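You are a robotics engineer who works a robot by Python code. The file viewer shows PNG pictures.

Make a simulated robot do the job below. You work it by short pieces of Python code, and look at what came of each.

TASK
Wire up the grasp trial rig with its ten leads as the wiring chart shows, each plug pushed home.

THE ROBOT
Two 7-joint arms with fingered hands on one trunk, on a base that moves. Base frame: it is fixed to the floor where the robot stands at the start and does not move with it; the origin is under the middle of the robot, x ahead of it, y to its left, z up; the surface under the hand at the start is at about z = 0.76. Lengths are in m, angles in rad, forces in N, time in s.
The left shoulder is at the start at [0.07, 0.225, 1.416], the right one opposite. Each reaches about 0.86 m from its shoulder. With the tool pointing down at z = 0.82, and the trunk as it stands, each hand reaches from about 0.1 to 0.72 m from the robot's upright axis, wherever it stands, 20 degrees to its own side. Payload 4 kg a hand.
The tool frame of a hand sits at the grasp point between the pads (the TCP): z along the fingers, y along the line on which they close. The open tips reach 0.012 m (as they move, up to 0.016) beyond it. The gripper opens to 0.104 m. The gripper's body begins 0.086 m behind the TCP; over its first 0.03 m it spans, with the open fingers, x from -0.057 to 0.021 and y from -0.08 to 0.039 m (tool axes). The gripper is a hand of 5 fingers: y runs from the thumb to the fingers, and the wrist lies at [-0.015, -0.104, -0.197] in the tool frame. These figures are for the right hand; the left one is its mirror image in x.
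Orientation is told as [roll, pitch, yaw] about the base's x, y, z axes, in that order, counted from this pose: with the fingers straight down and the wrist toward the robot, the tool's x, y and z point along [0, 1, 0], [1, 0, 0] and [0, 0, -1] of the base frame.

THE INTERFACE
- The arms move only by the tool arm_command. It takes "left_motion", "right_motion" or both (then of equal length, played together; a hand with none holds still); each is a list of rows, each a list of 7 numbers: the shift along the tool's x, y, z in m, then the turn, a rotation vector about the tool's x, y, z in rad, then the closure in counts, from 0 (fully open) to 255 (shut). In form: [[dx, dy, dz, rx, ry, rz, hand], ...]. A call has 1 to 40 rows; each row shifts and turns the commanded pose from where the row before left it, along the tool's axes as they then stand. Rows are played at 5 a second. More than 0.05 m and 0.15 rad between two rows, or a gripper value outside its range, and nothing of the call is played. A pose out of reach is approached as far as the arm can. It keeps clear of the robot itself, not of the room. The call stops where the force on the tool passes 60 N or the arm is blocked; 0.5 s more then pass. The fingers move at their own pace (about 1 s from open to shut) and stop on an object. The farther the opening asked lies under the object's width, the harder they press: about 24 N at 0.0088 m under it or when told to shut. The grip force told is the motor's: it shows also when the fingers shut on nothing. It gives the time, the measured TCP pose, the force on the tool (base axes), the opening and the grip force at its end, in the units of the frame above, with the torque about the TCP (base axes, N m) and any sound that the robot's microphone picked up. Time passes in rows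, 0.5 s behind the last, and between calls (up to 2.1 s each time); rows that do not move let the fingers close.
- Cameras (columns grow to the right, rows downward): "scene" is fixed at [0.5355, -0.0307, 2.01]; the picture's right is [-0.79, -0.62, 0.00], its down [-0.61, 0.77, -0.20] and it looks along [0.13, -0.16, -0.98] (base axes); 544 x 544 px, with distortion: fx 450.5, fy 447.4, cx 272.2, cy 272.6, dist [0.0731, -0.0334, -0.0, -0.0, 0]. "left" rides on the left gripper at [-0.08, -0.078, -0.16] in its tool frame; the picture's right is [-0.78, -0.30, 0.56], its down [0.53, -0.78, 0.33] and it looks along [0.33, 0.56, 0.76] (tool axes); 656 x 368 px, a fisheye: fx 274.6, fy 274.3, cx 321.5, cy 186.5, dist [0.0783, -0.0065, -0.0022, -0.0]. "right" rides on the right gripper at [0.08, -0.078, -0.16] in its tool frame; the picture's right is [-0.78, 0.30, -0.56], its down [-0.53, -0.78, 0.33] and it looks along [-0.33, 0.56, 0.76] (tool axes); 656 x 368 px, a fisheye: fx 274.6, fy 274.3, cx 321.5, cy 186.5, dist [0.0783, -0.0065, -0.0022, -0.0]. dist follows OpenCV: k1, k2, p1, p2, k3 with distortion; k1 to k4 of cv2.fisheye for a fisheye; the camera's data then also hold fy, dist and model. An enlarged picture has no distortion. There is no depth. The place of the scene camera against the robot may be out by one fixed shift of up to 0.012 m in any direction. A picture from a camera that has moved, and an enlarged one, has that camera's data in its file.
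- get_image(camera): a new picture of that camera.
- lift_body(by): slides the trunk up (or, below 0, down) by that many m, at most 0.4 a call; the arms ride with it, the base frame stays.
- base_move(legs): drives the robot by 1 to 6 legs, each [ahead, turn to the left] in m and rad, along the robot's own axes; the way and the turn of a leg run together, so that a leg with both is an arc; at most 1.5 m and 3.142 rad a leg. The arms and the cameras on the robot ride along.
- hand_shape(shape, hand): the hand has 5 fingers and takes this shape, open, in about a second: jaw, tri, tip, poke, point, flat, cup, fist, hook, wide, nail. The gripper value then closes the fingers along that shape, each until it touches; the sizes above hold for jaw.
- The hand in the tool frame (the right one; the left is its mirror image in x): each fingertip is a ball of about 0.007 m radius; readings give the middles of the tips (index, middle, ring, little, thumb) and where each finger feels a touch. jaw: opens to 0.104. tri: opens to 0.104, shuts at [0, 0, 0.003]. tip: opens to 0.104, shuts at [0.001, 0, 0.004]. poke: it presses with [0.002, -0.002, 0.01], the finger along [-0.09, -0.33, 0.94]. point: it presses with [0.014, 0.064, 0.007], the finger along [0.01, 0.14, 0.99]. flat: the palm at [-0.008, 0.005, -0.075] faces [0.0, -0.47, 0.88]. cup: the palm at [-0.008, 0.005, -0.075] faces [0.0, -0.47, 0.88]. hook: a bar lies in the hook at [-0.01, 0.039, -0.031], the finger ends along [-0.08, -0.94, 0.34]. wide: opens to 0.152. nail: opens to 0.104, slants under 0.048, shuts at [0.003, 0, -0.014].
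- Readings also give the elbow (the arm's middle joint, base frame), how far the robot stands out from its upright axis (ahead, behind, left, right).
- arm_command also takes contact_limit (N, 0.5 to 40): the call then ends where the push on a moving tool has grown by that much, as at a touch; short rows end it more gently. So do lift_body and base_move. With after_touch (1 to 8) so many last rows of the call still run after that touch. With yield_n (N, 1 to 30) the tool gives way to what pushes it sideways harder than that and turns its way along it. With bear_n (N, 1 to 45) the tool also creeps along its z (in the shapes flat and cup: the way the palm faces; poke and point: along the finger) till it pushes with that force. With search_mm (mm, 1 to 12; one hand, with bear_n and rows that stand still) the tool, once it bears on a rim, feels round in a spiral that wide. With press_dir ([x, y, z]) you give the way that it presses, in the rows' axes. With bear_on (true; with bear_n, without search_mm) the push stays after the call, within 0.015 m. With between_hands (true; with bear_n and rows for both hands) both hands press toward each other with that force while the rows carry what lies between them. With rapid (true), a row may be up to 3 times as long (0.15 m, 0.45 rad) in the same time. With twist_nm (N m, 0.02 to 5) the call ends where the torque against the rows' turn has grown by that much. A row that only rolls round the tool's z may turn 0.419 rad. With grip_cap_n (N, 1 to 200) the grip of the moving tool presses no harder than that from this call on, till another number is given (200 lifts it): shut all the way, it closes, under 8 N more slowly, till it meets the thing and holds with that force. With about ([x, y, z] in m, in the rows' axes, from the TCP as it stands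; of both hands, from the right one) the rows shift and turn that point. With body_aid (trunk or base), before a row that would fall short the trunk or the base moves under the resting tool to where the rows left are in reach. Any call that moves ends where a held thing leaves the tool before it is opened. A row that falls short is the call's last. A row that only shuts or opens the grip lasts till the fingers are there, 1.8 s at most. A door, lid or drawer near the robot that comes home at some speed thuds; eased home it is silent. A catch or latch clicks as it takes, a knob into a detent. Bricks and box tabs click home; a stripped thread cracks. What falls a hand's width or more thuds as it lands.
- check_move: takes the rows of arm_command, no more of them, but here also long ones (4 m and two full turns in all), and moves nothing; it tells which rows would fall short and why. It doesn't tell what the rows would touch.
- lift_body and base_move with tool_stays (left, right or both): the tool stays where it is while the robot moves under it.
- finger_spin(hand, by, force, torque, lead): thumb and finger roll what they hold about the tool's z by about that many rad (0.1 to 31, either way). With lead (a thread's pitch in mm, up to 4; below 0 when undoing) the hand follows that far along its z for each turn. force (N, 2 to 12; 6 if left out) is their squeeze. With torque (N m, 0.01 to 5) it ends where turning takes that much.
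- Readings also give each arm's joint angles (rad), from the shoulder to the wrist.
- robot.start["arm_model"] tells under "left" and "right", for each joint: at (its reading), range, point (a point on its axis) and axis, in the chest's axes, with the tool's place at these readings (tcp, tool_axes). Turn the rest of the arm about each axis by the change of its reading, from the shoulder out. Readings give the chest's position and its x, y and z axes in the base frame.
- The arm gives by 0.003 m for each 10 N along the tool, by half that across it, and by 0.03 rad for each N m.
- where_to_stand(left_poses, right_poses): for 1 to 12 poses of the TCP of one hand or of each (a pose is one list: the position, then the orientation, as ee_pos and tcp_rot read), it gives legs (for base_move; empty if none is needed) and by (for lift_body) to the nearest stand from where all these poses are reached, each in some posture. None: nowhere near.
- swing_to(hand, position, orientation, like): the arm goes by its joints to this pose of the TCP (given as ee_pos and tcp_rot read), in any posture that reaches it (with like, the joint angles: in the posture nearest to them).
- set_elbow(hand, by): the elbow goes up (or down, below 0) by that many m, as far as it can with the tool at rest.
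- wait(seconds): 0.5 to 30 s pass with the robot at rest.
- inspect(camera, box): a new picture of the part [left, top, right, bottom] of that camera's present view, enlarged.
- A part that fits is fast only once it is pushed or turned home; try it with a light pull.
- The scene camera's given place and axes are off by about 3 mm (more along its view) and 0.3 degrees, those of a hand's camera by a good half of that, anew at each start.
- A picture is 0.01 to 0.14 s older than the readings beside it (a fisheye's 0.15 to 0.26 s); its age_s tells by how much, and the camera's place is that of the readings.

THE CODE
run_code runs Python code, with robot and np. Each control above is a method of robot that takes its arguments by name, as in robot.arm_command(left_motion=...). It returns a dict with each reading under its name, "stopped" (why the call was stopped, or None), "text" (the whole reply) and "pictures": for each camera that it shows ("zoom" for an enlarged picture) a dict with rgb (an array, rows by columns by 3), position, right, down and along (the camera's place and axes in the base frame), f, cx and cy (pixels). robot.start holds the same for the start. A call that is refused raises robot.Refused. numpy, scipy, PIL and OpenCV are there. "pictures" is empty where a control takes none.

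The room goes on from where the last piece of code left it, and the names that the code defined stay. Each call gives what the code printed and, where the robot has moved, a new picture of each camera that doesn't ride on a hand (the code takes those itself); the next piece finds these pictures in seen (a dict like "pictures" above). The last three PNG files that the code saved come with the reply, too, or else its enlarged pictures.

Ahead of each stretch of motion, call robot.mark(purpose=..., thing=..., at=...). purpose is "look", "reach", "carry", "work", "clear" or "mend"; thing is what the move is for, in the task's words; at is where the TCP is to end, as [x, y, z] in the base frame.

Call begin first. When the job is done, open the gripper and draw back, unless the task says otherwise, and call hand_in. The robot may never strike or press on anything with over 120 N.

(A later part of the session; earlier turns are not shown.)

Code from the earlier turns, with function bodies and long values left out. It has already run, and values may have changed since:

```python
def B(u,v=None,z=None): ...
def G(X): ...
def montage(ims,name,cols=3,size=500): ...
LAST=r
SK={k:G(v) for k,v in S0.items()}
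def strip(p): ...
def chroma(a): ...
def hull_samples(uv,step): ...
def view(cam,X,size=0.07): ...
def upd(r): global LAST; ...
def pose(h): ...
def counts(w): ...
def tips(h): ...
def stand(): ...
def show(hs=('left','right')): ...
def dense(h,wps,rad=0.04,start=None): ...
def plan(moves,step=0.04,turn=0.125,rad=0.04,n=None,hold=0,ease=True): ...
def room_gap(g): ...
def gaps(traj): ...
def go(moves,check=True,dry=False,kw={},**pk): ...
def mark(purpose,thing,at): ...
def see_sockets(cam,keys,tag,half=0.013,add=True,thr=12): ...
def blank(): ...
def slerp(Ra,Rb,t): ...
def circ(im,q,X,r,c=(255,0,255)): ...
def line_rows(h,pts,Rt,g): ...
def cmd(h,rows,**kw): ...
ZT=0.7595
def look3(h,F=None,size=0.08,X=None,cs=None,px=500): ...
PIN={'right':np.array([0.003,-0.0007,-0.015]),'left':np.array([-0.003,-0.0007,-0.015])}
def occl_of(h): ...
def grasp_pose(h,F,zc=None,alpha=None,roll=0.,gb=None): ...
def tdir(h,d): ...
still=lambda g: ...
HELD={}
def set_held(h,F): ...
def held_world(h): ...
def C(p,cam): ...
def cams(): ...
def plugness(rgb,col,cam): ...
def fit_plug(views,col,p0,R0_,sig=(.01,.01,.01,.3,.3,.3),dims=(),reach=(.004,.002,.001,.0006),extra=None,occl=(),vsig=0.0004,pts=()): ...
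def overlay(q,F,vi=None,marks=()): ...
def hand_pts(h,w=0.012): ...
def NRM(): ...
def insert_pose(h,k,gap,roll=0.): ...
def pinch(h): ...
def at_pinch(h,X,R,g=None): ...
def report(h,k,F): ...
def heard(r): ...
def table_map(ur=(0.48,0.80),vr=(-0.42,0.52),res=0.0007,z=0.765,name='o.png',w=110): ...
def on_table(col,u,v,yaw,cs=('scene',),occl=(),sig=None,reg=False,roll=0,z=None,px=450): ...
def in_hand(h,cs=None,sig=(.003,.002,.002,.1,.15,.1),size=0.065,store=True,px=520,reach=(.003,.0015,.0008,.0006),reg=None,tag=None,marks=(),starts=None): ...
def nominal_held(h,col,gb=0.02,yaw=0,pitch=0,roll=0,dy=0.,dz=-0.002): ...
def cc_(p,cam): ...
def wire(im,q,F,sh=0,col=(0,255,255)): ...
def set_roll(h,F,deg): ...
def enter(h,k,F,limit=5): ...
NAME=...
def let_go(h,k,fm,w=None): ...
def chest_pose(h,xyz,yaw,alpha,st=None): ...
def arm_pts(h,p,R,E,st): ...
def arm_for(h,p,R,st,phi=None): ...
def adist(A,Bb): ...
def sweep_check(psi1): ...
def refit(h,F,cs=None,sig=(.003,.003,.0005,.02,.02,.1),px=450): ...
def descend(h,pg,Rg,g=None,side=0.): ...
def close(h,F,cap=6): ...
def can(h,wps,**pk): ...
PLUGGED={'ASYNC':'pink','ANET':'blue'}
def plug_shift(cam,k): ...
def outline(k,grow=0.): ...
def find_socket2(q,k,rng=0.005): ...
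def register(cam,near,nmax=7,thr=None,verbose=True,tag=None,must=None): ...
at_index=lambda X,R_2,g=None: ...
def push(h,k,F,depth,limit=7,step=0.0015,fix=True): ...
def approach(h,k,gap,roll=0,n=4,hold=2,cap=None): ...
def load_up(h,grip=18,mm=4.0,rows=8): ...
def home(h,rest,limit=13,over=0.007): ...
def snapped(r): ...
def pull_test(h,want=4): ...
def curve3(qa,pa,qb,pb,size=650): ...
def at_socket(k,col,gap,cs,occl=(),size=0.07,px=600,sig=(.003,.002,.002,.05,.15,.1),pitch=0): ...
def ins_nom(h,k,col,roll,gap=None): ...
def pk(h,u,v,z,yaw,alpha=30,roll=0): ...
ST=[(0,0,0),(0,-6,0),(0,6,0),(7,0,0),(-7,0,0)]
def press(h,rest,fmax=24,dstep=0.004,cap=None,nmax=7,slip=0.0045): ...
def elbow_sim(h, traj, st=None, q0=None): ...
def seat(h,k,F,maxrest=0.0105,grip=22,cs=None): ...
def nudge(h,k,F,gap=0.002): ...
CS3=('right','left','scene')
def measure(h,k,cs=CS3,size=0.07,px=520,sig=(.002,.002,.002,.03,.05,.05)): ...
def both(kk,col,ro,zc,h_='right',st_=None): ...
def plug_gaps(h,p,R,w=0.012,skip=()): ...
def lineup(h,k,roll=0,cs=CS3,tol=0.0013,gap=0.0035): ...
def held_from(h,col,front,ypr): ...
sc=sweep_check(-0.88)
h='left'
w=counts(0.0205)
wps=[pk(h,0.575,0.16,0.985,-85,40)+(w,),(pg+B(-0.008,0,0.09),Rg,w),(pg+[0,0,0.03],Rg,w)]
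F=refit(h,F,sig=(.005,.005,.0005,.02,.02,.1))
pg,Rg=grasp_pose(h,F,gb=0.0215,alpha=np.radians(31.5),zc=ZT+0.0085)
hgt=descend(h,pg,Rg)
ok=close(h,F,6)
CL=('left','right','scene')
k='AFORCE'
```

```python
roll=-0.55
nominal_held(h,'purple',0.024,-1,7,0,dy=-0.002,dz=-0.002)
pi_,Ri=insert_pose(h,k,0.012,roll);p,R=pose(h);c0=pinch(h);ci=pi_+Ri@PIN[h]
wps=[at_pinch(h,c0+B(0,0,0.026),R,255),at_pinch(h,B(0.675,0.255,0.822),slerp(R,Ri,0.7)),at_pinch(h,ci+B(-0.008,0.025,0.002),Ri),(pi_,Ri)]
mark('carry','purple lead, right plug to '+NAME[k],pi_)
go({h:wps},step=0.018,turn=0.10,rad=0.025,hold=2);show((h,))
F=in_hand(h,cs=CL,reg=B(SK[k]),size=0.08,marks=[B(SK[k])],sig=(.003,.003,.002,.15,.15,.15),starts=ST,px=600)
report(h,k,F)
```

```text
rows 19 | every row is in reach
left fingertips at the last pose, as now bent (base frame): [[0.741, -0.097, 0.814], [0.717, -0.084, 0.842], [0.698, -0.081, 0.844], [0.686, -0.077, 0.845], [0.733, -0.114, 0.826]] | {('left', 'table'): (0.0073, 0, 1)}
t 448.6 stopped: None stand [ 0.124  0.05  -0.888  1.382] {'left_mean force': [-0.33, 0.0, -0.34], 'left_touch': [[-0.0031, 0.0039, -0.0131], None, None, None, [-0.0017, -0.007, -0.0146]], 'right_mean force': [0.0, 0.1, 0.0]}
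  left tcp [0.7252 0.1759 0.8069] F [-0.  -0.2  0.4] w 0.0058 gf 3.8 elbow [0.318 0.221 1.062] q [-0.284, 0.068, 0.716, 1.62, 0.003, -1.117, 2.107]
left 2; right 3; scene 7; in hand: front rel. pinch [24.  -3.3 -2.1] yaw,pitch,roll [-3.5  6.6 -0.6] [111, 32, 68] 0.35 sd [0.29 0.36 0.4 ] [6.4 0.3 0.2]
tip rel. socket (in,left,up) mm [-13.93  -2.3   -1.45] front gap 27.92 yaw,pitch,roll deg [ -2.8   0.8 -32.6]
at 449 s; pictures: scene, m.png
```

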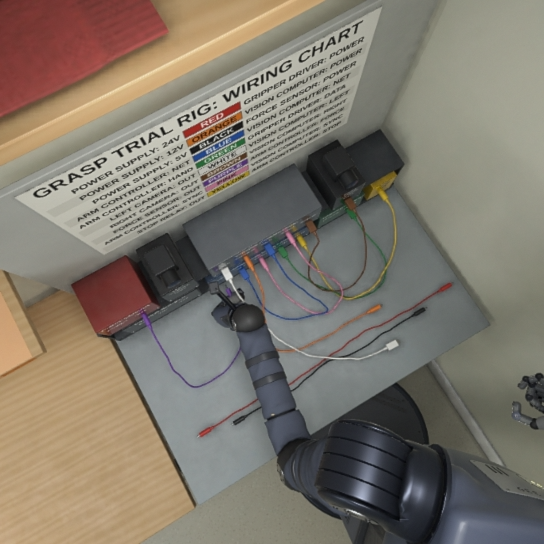

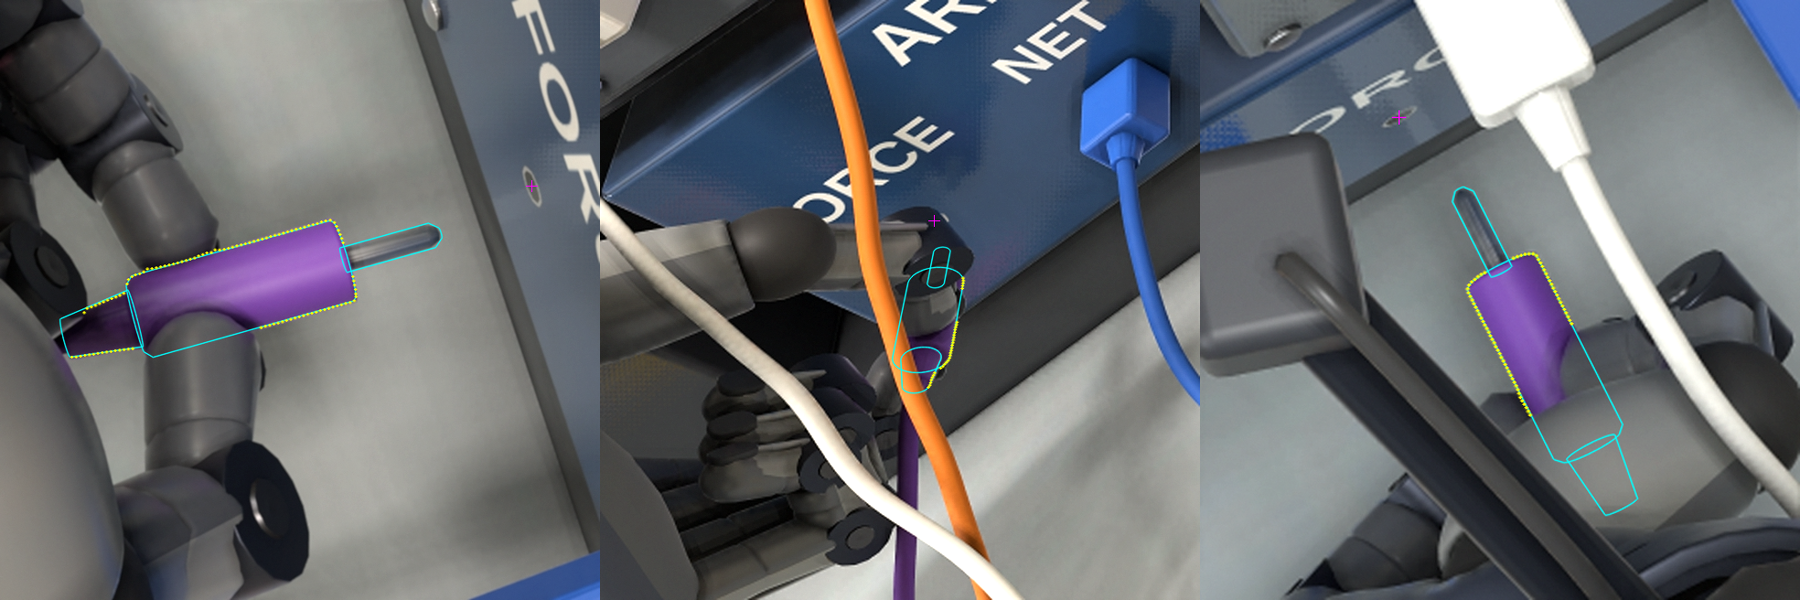

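```python
F,ok=lineup(h,k,roll,cs=CL,tol=0.0011);print(ok);show((h,))
```

```text
gaps at home {('left', 'rig'): (0.016, 0, 1)}
left 2; right 3; scene 7; in hand: front rel. pinch [24.4 -3.1 -1.6] yaw,pitch,roll [-3.8  8.2 -1.4] [96, 24, 70] 0.35 sd [0.28 0.36 0.41] [4.2 0.5 0.2]
tip rel. socket (in,left,up) mm [-2.78 -0.25  0.81] front gap 16.78 yaw,pitch,roll deg [  0.6   1.6 -33.6]
True
t 449.9 stopped: None stand [ 0.124  0.05  -0.888  1.382] {'left_mean force': [0.31, 0.29, -0.37], 'left_touch': [[-0.0026, 0.0034, -0.0118], None, None, None, [-0.0018, -0.0085, -0.0135]], 'right_mean force': [0.02, -0.17, 0.24]}
  left tcp [0.7359 0.1758 0.8089] F [-1.4  0.8 -0.3] w 0.0052 gf 2.7 elbow [0.34  0.245 1.071] q [-0.311, 0.164, 0.627, 1.595, 0.033, -1.152, 2.264]
at 450 s; pictures: scene, m.png
```

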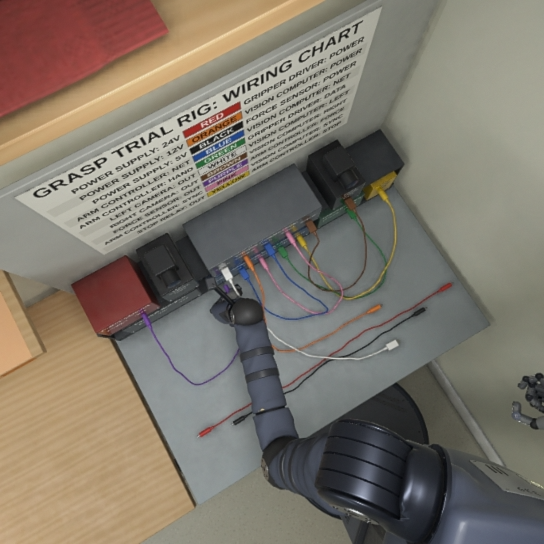

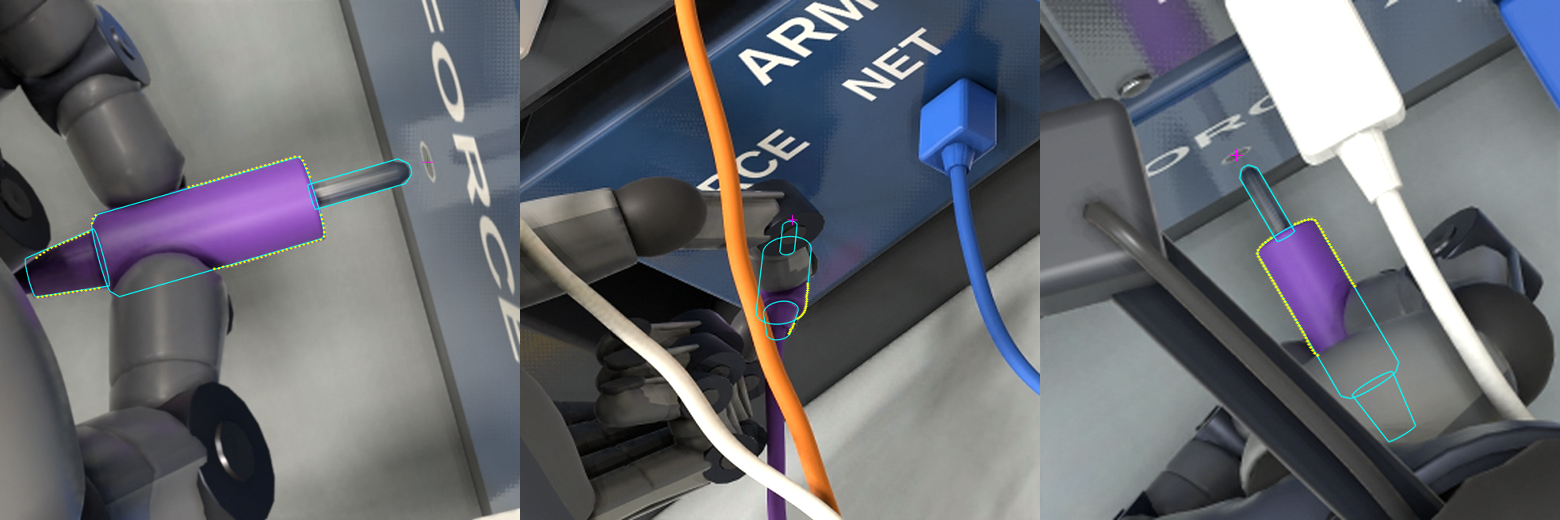

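```python
sn=seat(h,k,F,maxrest=0.0115,grip=18,cs=CL)
```

```text
moved 10.1 mm; []
front gap now about 6.7 F [ 0.5 -0.3 -0.3] True
load: moved 2.5 F [-1.4  0.4  0.1] gf 15.1 []
home: moved 7.2 of 4.2 F [-9.3 -0.7 -0.1] gf 18.2 ['heard: snap'] stopped False
snap True
at 456 s; pictures: scene, m.png
```

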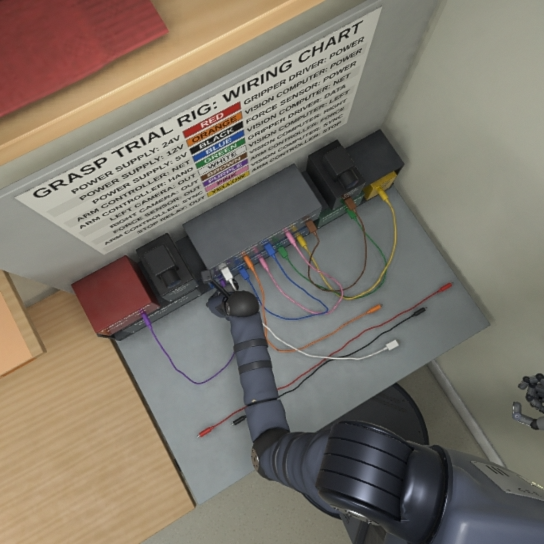

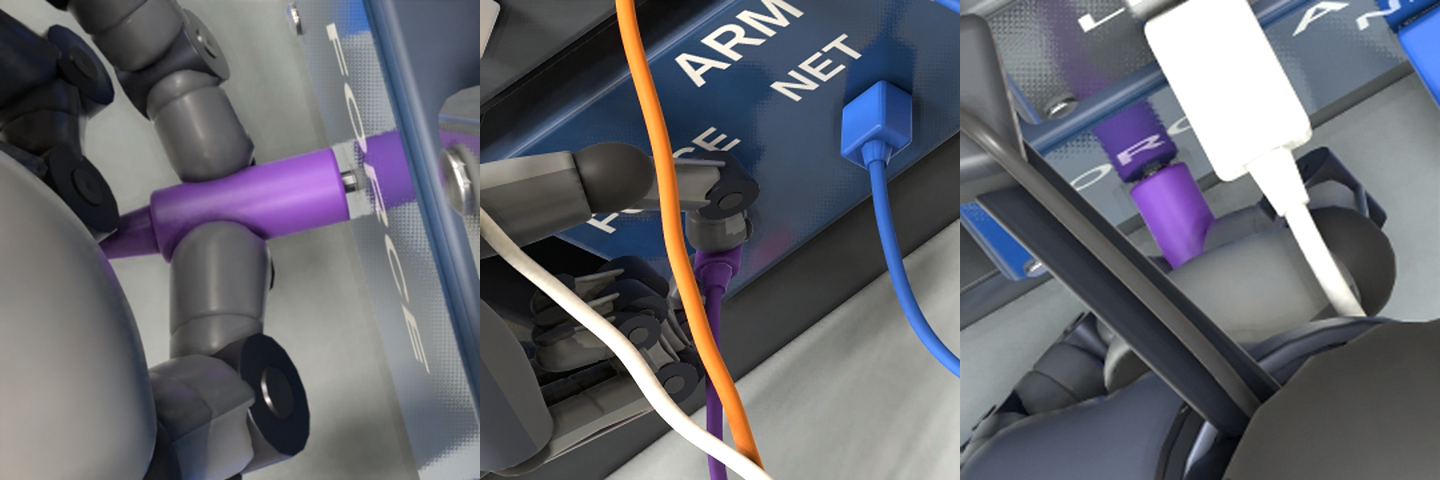

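```python
print(LAST['text'][:900]);print([l for l in LAST['text'].split('\n') if 'heard' in l])
Fs=at_socket(k,'purple',0.002,('left','scene'),occl_of(h),sig=(.003,.002,.002,.03,.06,.06),px=700,size=0.05)
```

```text
time_s: 456.4
left_ee_pos: [0.7669, -0.1206, 0.807]
left_tcp_rot: [-0.453, 0.551, 1.271]
left_force: [-8.9, 2.9, -0.1]
left_torque: [-0.05, -0.08, 0.05]
left_grip_width: 0.005
left_grip_force: 18.2
left_shape: nail
left_fingertips: [[-0.0051, 0.0083, -0.0131], [0.0081, -0.0023, -0.0593], [0.0248, -0.0045, -0.0665], [0.0378, -0.0043, -0.0717], [-0.0007, -0.0117, -0.0154]]
left_touch: [[-0.0049, 0.0035, -0.0106], -, -, -, [-0.0031, -0.0081, -0.0112]]
left_joint angles: [-0.29, 0.243, 0.586, 1.527, 0.073, -1.152, 2.302]
left_elbow: [0.4328, 0.0954, 1.0721]
right_ee_pos: [0.0989, -0.3041, 0.9816]
right_tcp_rot: [1.009, 0.001, -1.311]
right_force: [0.6, -0.2, -0.2]
right_torque: [0.0, 0.01, 0.02]
right_grip_width: 0.0277
right_grip_force: 0.0
right_shape: nail
right_fingertips: [[0.0027, 0.0204, -0.0142], [-0.0082, -0.0041, -0.0473], [-0.0246, -0.0071, -0.056], [-0.0359, -0.008, -0.062], [0.0
['heard: snap']
[104, 55] 0.44
tip rel. socket (in,left,up) mm [12.26 -0.01  2.41] front gap 1.71 yaw,pitch,roll deg [-1.   3.8  0.2]
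at 456 s; pictures: m.png
```

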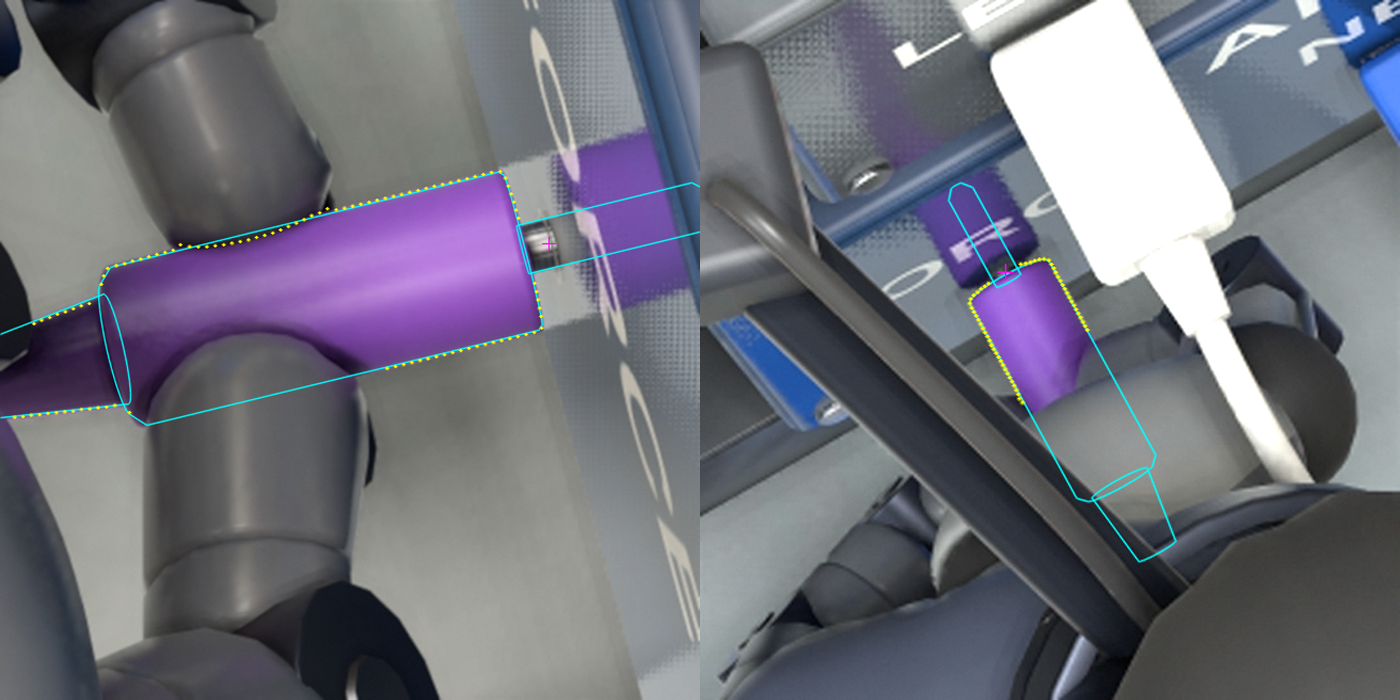

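```python
n=NRM();p,R=pose(h);mark('work','purple plug into '+NAME[k],p+n*0.002)
r=cmd(h,line_rows(h,[p+n*0.0045*x for x in(0.3,0.6,0.85,1,1,1)],R,255));print(round((pose(h)[0]-p)@n*1000,1),G(r[h+'_mean force']).round(1),heard(r))
Fs=at_socket(k,'purple',0.001,('left','scene'),occl_of(h),sig=(.003,.002,.002,.03,.06,.06),px=700,size=0.05)
```

```text
0.0 [-15.1  -1.2   0.1] []
[107, 54] 0.43
tip rel. socket (in,left,up) mm [15.78  0.09  1.74] front gap -1.78 yaw,pitch,roll deg [-0.5  0.8 -0. ]
at 458 s; pictures: scene, m.png
```

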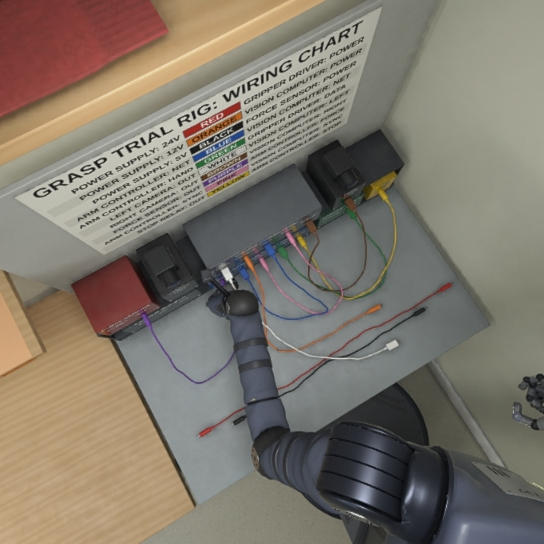

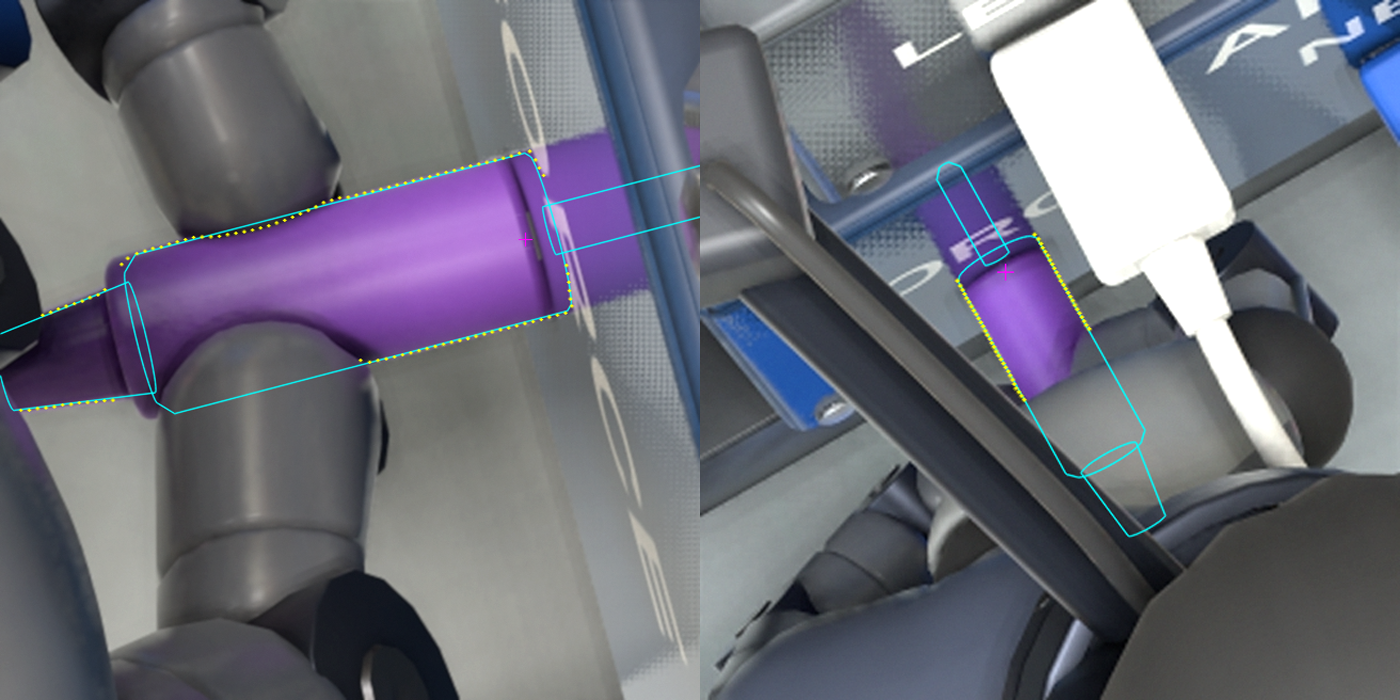

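```python
def pull_test(h,want=4.5):
    n=NRM();p,R=pose(h);f=-(np.array(LAST[h+'_force'])@n);d=0.00068*(f+want)+0.0007
    r=cmd(h,line_rows(h,[p-n*d*x for x in(0.4,0.8,1,1,1)],R,255));fm=np.array(r[h+'_mean force'])@n
    print('pull',round(fm,1),'N; hand back',round((p-pose(h)[0])@n*1000,1),'mm',heard(r));return fm
fm=pull_test(h,4)
assert fm>1.5
let_go(h,k,fm);PLUGGED[k]='purple'
cams();a=overlay(view(h,B(SK[k])-NRM()*0.018,0.06)[1],None)
F=on_table('white',0.399,-0.148,-91,('scene',))
pg,Rg=grasp_pose(h,F,gb=0.0215,alpha=np.radians(30));w=counts(0.027)
p,R=pose(h);c0=pinch(h)
wps=[at_pinch(h,c0+B(-0.022,0.014,0.024),R),pk(h,0.64,0.225,0.89,-15,30,-0.3),pk(h,0.53,0.14,0.905,-55),pk(h,0.43,-0.06,0.875,-86)+(w,),(pg+B(0.002,0.003,0.065),Rg,w),(pg+[0,0,0.03],Rg,w)]
mark('reach','white lead, right plug',pg)
go({h:wps},step=0.032,turn=0.125,rad=0.04,hold=2);show((h,))
F=refit(h,F,sig=(.005,.005,.0005,.02,.02,.1));montage([a]+F['ims'],'m.png',2,450)
```

```text
pull 1.8 N; hand back 2.2 mm []
white [ 0.3979 -0.1474  0.7652] yaw,pitch,roll [-93.    0.4  -1.3] [150] 0.3
rows 25 | every row is in reach
left fingertips at the last pose, as now bent (base frame): [[0.339, -0.276, 0.798], [0.33, -0.241, 0.821], [0.336, -0.224, 0.822], [0.34, -0.211, 0.822], [0.306, -0.259, 0.798]] | {('left', 'rig'): (0.0224, 0, 1)}
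t 465.6 stopped: None stand [ 0.123  0.05  -0.888  1.382] {'left_mean force': [-0.12, -0.35, -0.15], 'right_mean force': [0.34, -0.26, -0.06]}
  left tcp [ 0.3994 -0.1297  0.7847] F [-0.   0.5 -1.5] w 0.0263 gf 0.0 elbow [0.308 0.268 1.082] q [-0.436, 0.206, -0.637, 1.663, -0.988, -0.874, 2.192]
white [ 0.398  -0.1464  0.7647] yaw,pitch,roll [-92.7  -0.8   0.9] [105] 0.37
at 466 s; pictures: scene, m.png
```

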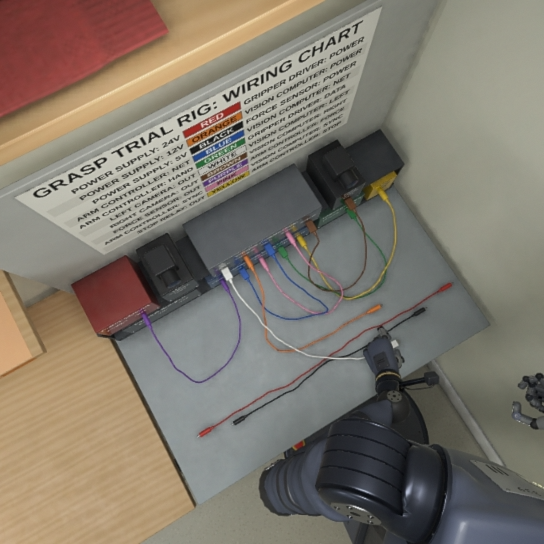

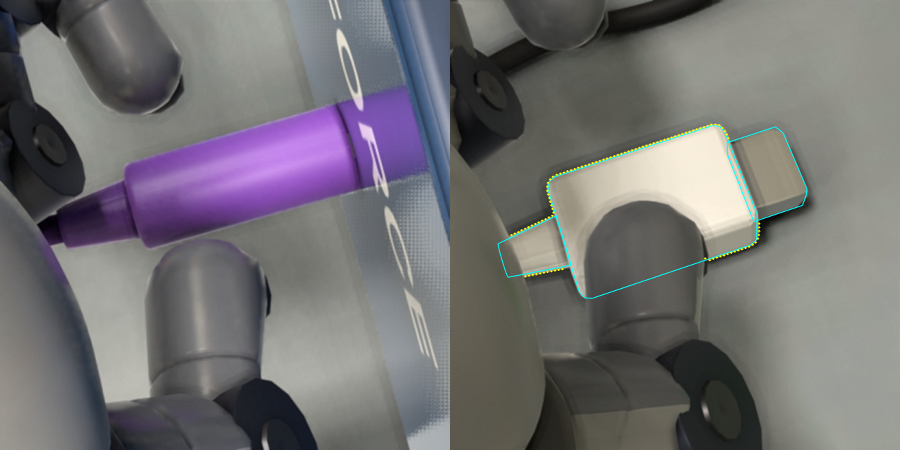

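```python
pg,Rg=grasp_pose(h,F,gb=0.0215,alpha=np.radians(28.5),zc=ZT+0.0085)
hgt=descend(h,pg,Rg)
assert hgt<0.0115
ok=close(h,F,9);print(ok);assert ok
F2=in_hand(h,cs=CL,sig=(.003,.003,.002,.05,.06,.06),px=450)
k='LCAM'
nominal_held(h,'white',0.023,0,9,-3,dy=-0.002,dz=-0.0015)
pi_,Ri=insert_pose(h,k,0.012);p,R=pose(h);c0=pinch(h)
x=insert_pose(h,k,-0.0093);print(plug_gaps(h,*x,w=0.018),gaps({h:[x+(225,)]}))
wps=[at_pinch(h,c0+B(0,0.002,0.026),R,255),pk(h,0.445,-0.04,0.885,-80),pk(h,0.53,0.13,0.93,-48),pk(h,0.60,0.27,0.94,-12),at_pinch(h,pi_+Ri@PIN[h]+B(-0.04,0.004,0.004),Ri),(pi_,Ri)]
rows,traj=go({h:wps},step=0.024,turn=0.10,rad=0.04,hold=2,dry=True)
```

```text
down: tips above table [7.3 8.8] F [0.5 0.  0.8] True [None, None, None, None, [0.0029, -0.0236, -0.007]]
closed: sep 30.4 gf 8.7 [[-0.0032, 0.0146, -0.013], [-0.0032, -0.0158, -0.0145]] [[-0.0018, 0.0077, -0.0112], None, None, None, [-0.0023, -0.01, -0.0143]]
True
in hand: front rel. pinch [20.5  0.6 -0.2] yaw,pitch,roll [-1.6  5.6 -1. ] [112, 120, 51] 0.35 sd [0.24 0.29 0.5 ] [0.9 0.3 0.2]
{} {('left', 'rig'): (0.015, 0, 2), ('left', 'cam'): (0.0242, 0, 1)}
rows 31 | every row is in reach
left fingertips at the last pose, as now bent (base frame): [[0.785, -0.007, 0.924], [0.753, -0.014, 0.951], [0.735, -0.011, 0.951], [0.724, -0.007, 0.951], [0.772, -0.034, 0.924]] | {('left', 'table'): (0.0099, 0, 0)}
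at 470 s; pictures: scene, m.png
```

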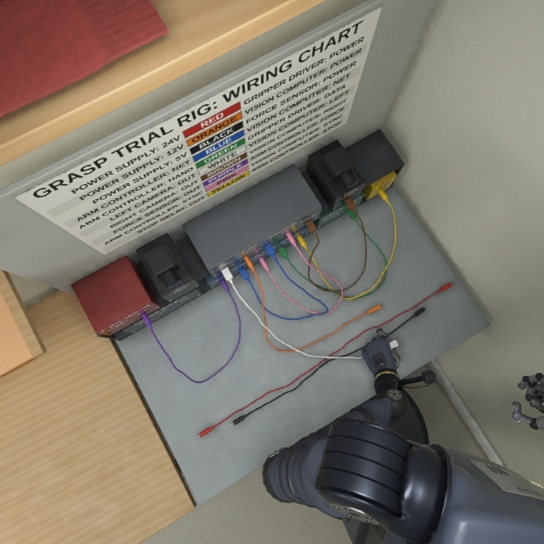

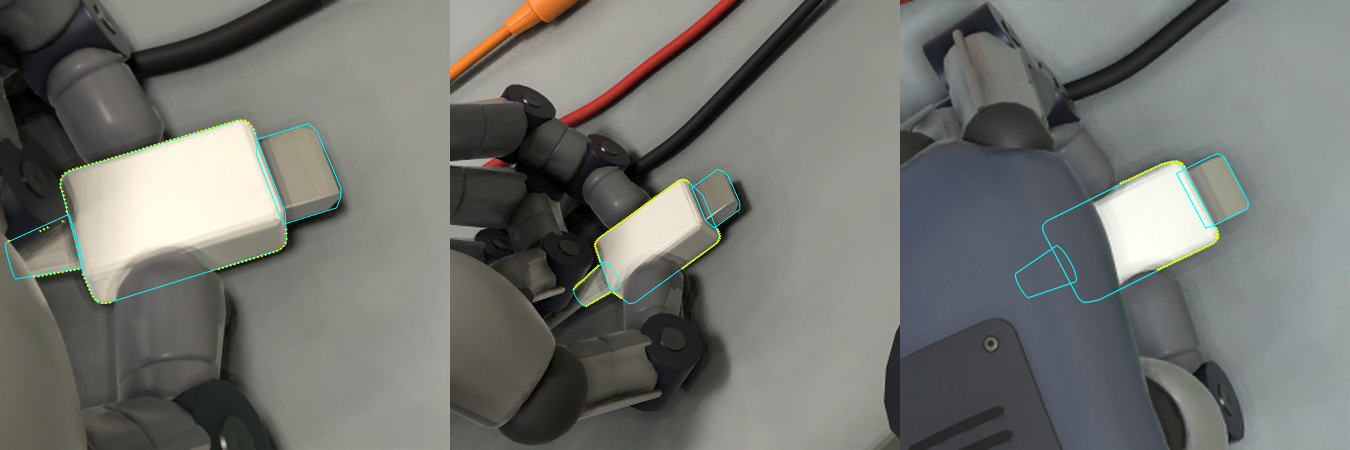

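```python
nominal_held(h,'white',0.0215,-1,9,-2,dy=-0.002,dz=-0.0015)
pi_,Ri=insert_pose(h,k,0.012)
mark('carry','white lead, right plug to '+NAME[k],pi_)
go({h:[at_pinch(h,c0+B(0,0.002,0.026),R,255),pk(h,0.415,-0.095,0.835,-88,28.5)]},step=0.018,turn=0.1,rad=0.015,hold=1,check=False)
cams();montage([overlay(view(c,pinch(h)+B(0.02,0.03,-0.03),0.22)[1],None) for c in('right','scene')],'m.png',2,600)
```

```text
at 472 s; pictures: scene, m.png
```

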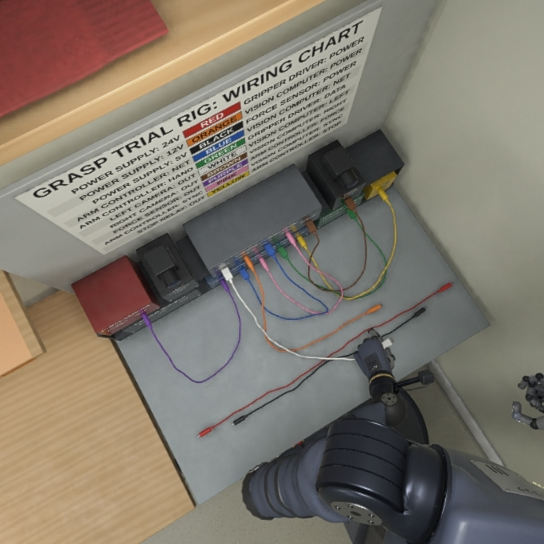

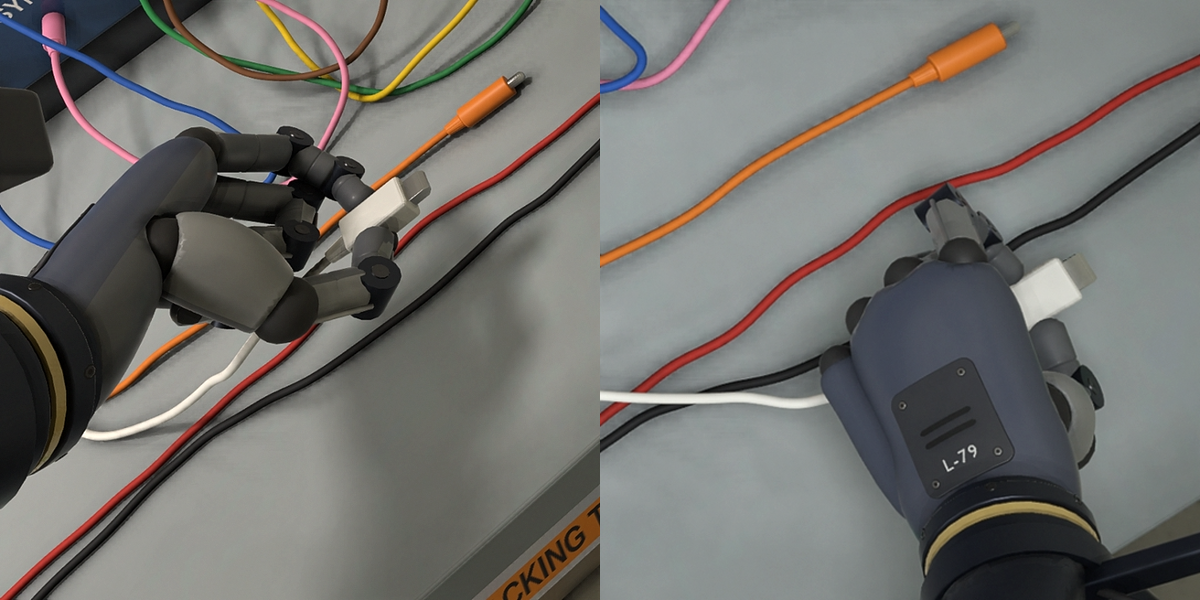

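```python
wps=[pk(h,0.455,-0.02,0.895,-77),pk(h,0.53,0.13,0.93,-48),pk(h,0.60,0.27,0.94,-12),at_pinch(h,pi_+Ri@PIN[h]+B(-0.04,0.004,0.004),Ri),(pi_,Ri)]
go({h:wps},step=0.024,turn=0.10,rad=0.04,hold=2);show((h,))
F=in_hand(h,cs=CL,reg=B(SK[k]),size=0.075,marks=[B(SK[k])],sig=(.003,.003,.002,.04,.07,.07),starts=ST,px=620)
report(h,k,F)
```

```text
rows 28 | every row is in reach
left fingertips at the last pose, as now bent (base frame): [[0.787, -0.006, 0.923], [0.753, -0.012, 0.956], [0.736, -0.008, 0.955], [0.724, -0.005, 0.956], [0.776, -0.033, 0.924]] | {}
t 477.2 stopped: None stand [ 0.124  0.049 -0.888  1.381] {'left_mean force': [0.26, 0.1, -0.09], 'left_touch': [[-0.0027, 0.0082, -0.013], None, None, None, [-0.0035, -0.0098, -0.0132]], 'right_mean force': [0.28, 0.06, 0.11]}
  left tcp [0.7344 0.2782 0.9098] F [-0.7 -0.5 -0.5] w 0.012 gf 4.2 elbow [0.371 0.327 1.114] q [-0.501, 0.426, 0.469, 1.82, -0.223, -1.6, 2.34]
left 4; right 5; scene 5; in hand: front rel. pinch [20.  -1.7 -1.1] yaw,pitch,roll [-1.1  7.7 -0.8] [54, 72, 50] 0.39 sd [0.29 0.31 0.44] [0.7 0.3 0.2]
tip rel. socket (in,left,up) mm [-11.98   1.15  -3.71] front gap 21.28 yaw,pitch,roll deg [-0.3 -1.5  1. ]
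at 477 s; pictures: scene, m.png
```

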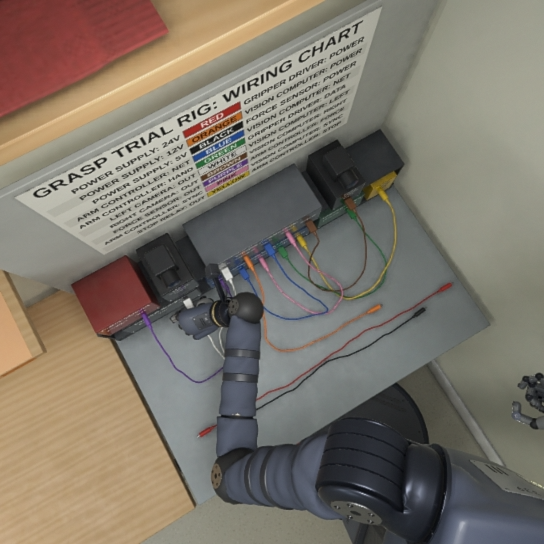

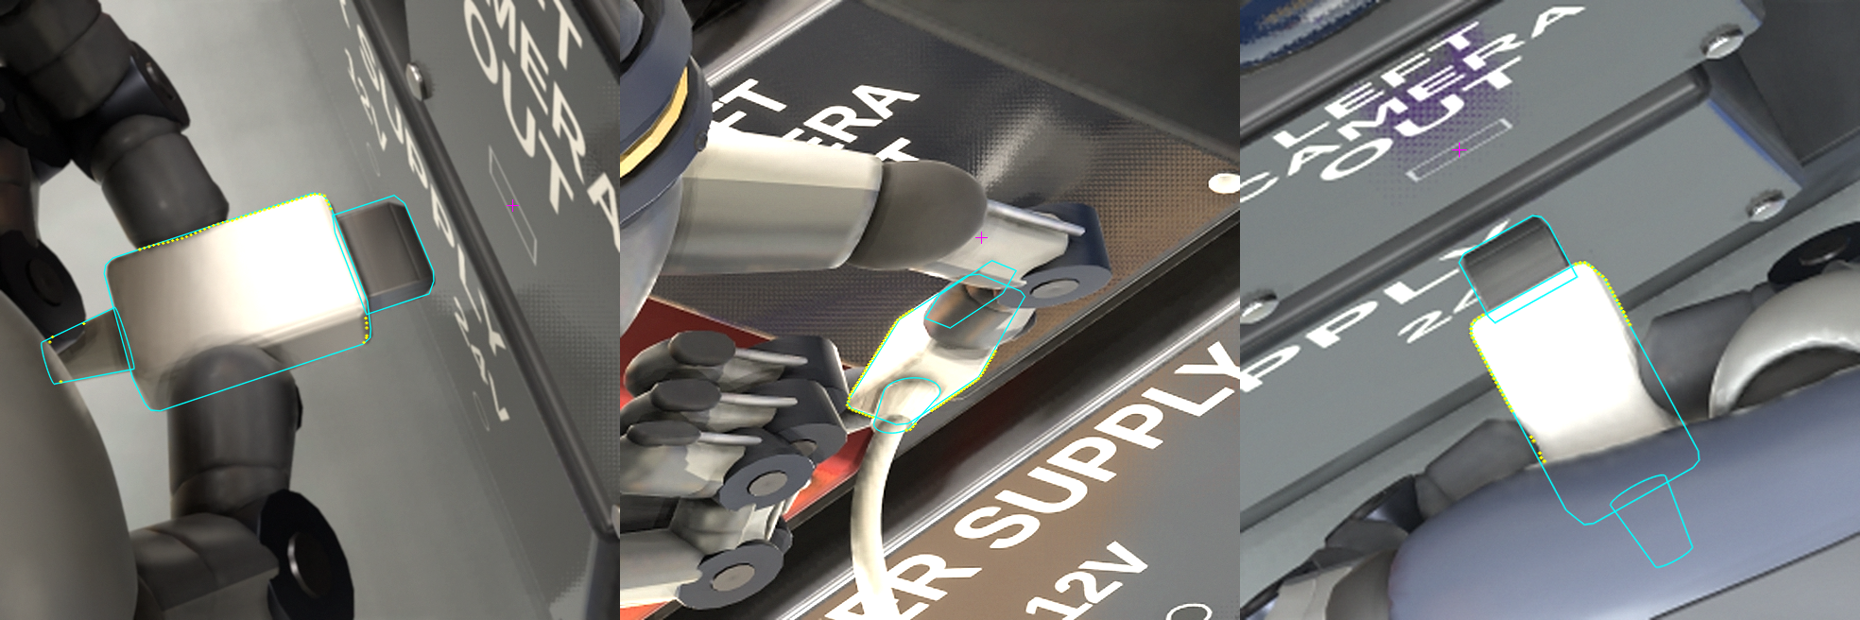

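```python
def measure(h,k,cs=CS3,size=0.07,px=520,sig=(.002,.002,.002,.03,.05,.05)):
    wh=HELD[h]['col'] in('white','black')
    if wh: sig=(.002,.002,.002,sig[3]*0.7,.025,.03)
    F=in_hand(h,cs=cs,reg=B(SK[k]),size=size,marks=[B(SK[k])],sig=sig,px=px,**(dict(reach=(.002,.0012,.0007,.0005)) if wh else {}));return F,report(h,k,F)
F,ok=lineup(h,k,0,cs=CL,tol=0.0011);print(ok);show((h,))
```

```text
gaps at home {('left', 'rig'): (0.0125, 0, 1), ('left', 'cam'): (0.0209, 0, 1)}
left 3; right 5; scene 5; in hand: front rel. pinch [21.1 -2.4 -0.8] yaw,pitch,roll [-1.2  7.8  0.6] [51, 69, 53] 0.39 sd [0.29 0.31 0.44] [0.7 0.3 0.2]
tip rel. socket (in,left,up) mm [-3.4   1.56 -0.86] front gap 12.7 yaw,pitch,roll deg [0.2 0.  1.6]
left 2; right 5; scene 5; in hand: front rel. pinch [20.9 -1.3 -1.5] yaw,pitch,roll [-1.   7.8  0.9] [51, 69, 49] 0.42 sd [0.29 0.3  0.43] [0.7 0.3 0.3]
tip rel. socket (in,left,up) mm [-1.52 -0.2   0.9 ] front gap 10.82 yaw,pitch,roll deg [ 0.3 -0.   1.9]
True
t 479.4 stopped: None stand [ 0.124  0.05  -0.888  1.381] {'left_mean force': [0.16, 0.11, -0.01], 'left_touch': [[-0.002, 0.0077, -0.0122], None, None, None, [-0.0024, -0.0096, -0.0138]], 'right_mean force': [-0.54, 0.21, -0.35]}
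  left tcp [0.7443 0.2761 0.9143] F [ 0.1 -1.3  0.6] w 0.012 gf 4.3 elbow [0.379 0.325 1.109] q [-0.482, 0.429, 0.48, 1.81, -0.223, -1.592, 2.344]
at 479 s; pictures: scene, m.png
```

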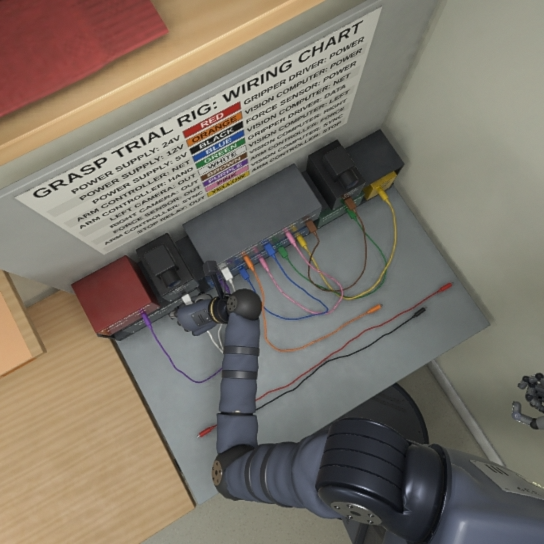

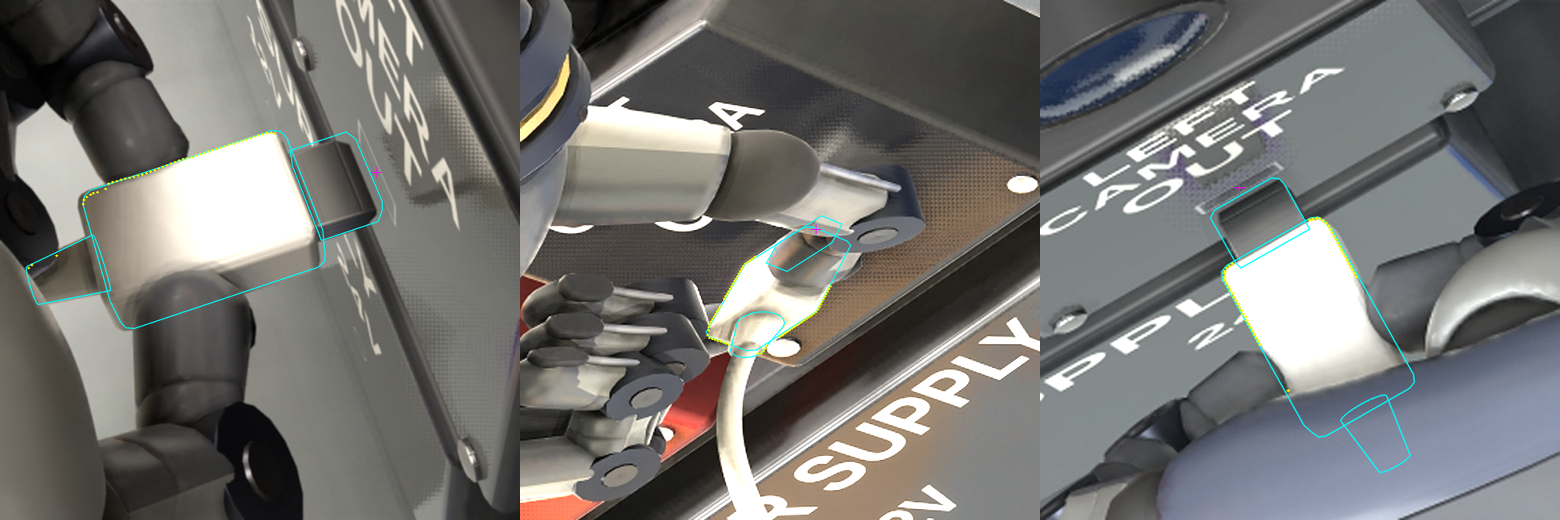

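```python
def home(h,rest,limit=13,over=0.0075):
    n=NRM();p,R=pose(h);ds=np.arange(1,int(np.ceil((rest+over)/0.0015))+1)*0.0015;ds=np.r_[ds,ds[-1]]
    r=cmd(h,line_rows(h,[p+n*d for d in ds],R,255),contact_limit=limit)
    print('home: moved',round((pose(h)[0]-p)@n*1000,1),'of',round(rest*1000,1),'F',G(r[h+'_force']).round(1),'gf',r[h+'_grip_force'],heard(r),'stopped',r['stopped'] is not None);return r
sn=seat(h,k,F,maxrest=0.0078,grip=20,cs=CL)
```

```text
moved 5.1 mm; []
front gap now about 5.7 F [-1.2  0.2  0.5] True
load: moved 2.0 F [-4.5  0.1 -0.3] gf 20.3 []
home: moved 7.9 of 3.7 F [-13.7  -1.8  -1.8] gf 19.7 ['heard: snap'] stopped False
snap True
at 485 s; pictures: scene, m.png
```

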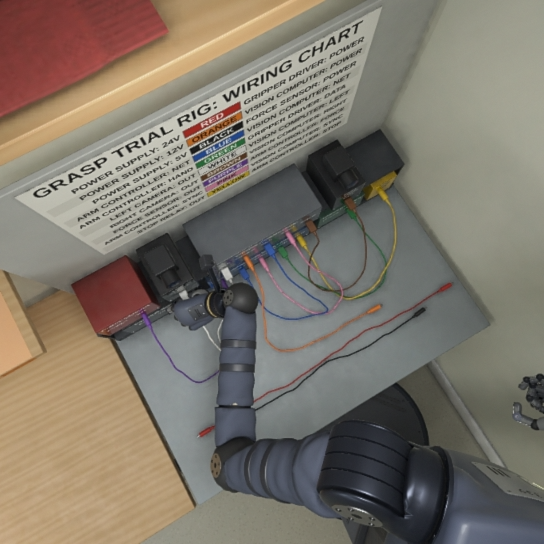

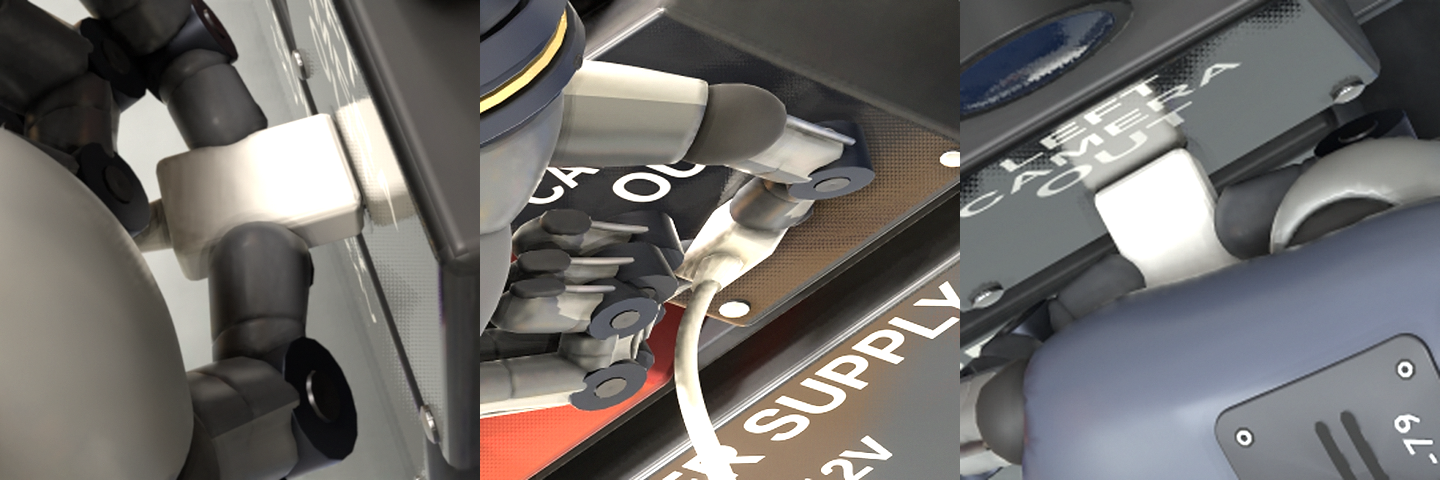

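```python
fm=pull_test(h,4.5)
assert fm>1.5
let_go(h,k,fm);PLUGGED[k]='white'
cams();a=overlay(view(h,B(SK[k])-NRM()*0.018,0.06)[1],None)
F=on_table('orange',0.505,-0.163,-92,('scene',))
pg,Rg=grasp_pose(h,F,gb=0.022,alpha=np.radians(31));w=counts(0.0205)
p,R=pose(h);c0=pinch(h)
wps=[at_pinch(h,c0+B(-0.022,0,0.028),R),pk(h,0.61,0.22,0.955,-22),pk(h,0.53,0.08,0.925,-62),pk(h,0.505,-0.08,0.875,-88)+(w,),(pg+B(0,0.003,0.065),Rg,w),(pg+[0,0,0.03],Rg,w)]
mark('reach','orange lead, right plug',pg)
go({h:wps},step=0.034,turn=0.125,rad=0.04,hold=2);show((h,))
F=refit(h,F,sig=(.005,.005,.0005,.02,.02,.1));montage([a]+F['ims'],'m.png',2,450)
table_map(ur=(0.40,0.80),vr=(-0.42,0.52))
```

```text
pull 4.2 N; hand back 4.3 mm []
orange [ 0.5038 -0.1616  0.7654] yaw,pitch,roll [-92.5   0.3  -0. ] [140] 0.16
rows 23 | every row is in reach
left fingertips at the last pose, as now bent (base frame): [[0.433, -0.327, 0.797], [0.426, -0.288, 0.828], [0.432, -0.271, 0.827], [0.437, -0.259, 0.825], [0.396, -0.311, 0.798]] | {('left', 'rig'): (0.0207, 0, 1), ('left', 'cam'): (0.029, 0, 1)}
t 491.6 stopped: None stand [ 0.123  0.049 -0.888  1.381] {'left_mean force': [0.05, 0.18, -0.35], 'right_mean force': [-0.37, 0.0, -0.33]}
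  left tcp [ 0.5042 -0.1445  0.7834] F [-0.6  0.1 -0.3] w 0.0198 gf 0.1 elbow [0.351 0.252 1.073] q [-0.318, 0.276, -0.471, 1.627, -0.726, -0.744, 2.019]
orange [ 0.5033 -0.1603  0.7654] yaw,pitch,roll [-92.6   0.4  -0.1] [100] 0.39
at 492 s; pictures: scene, m.png, o.png
```

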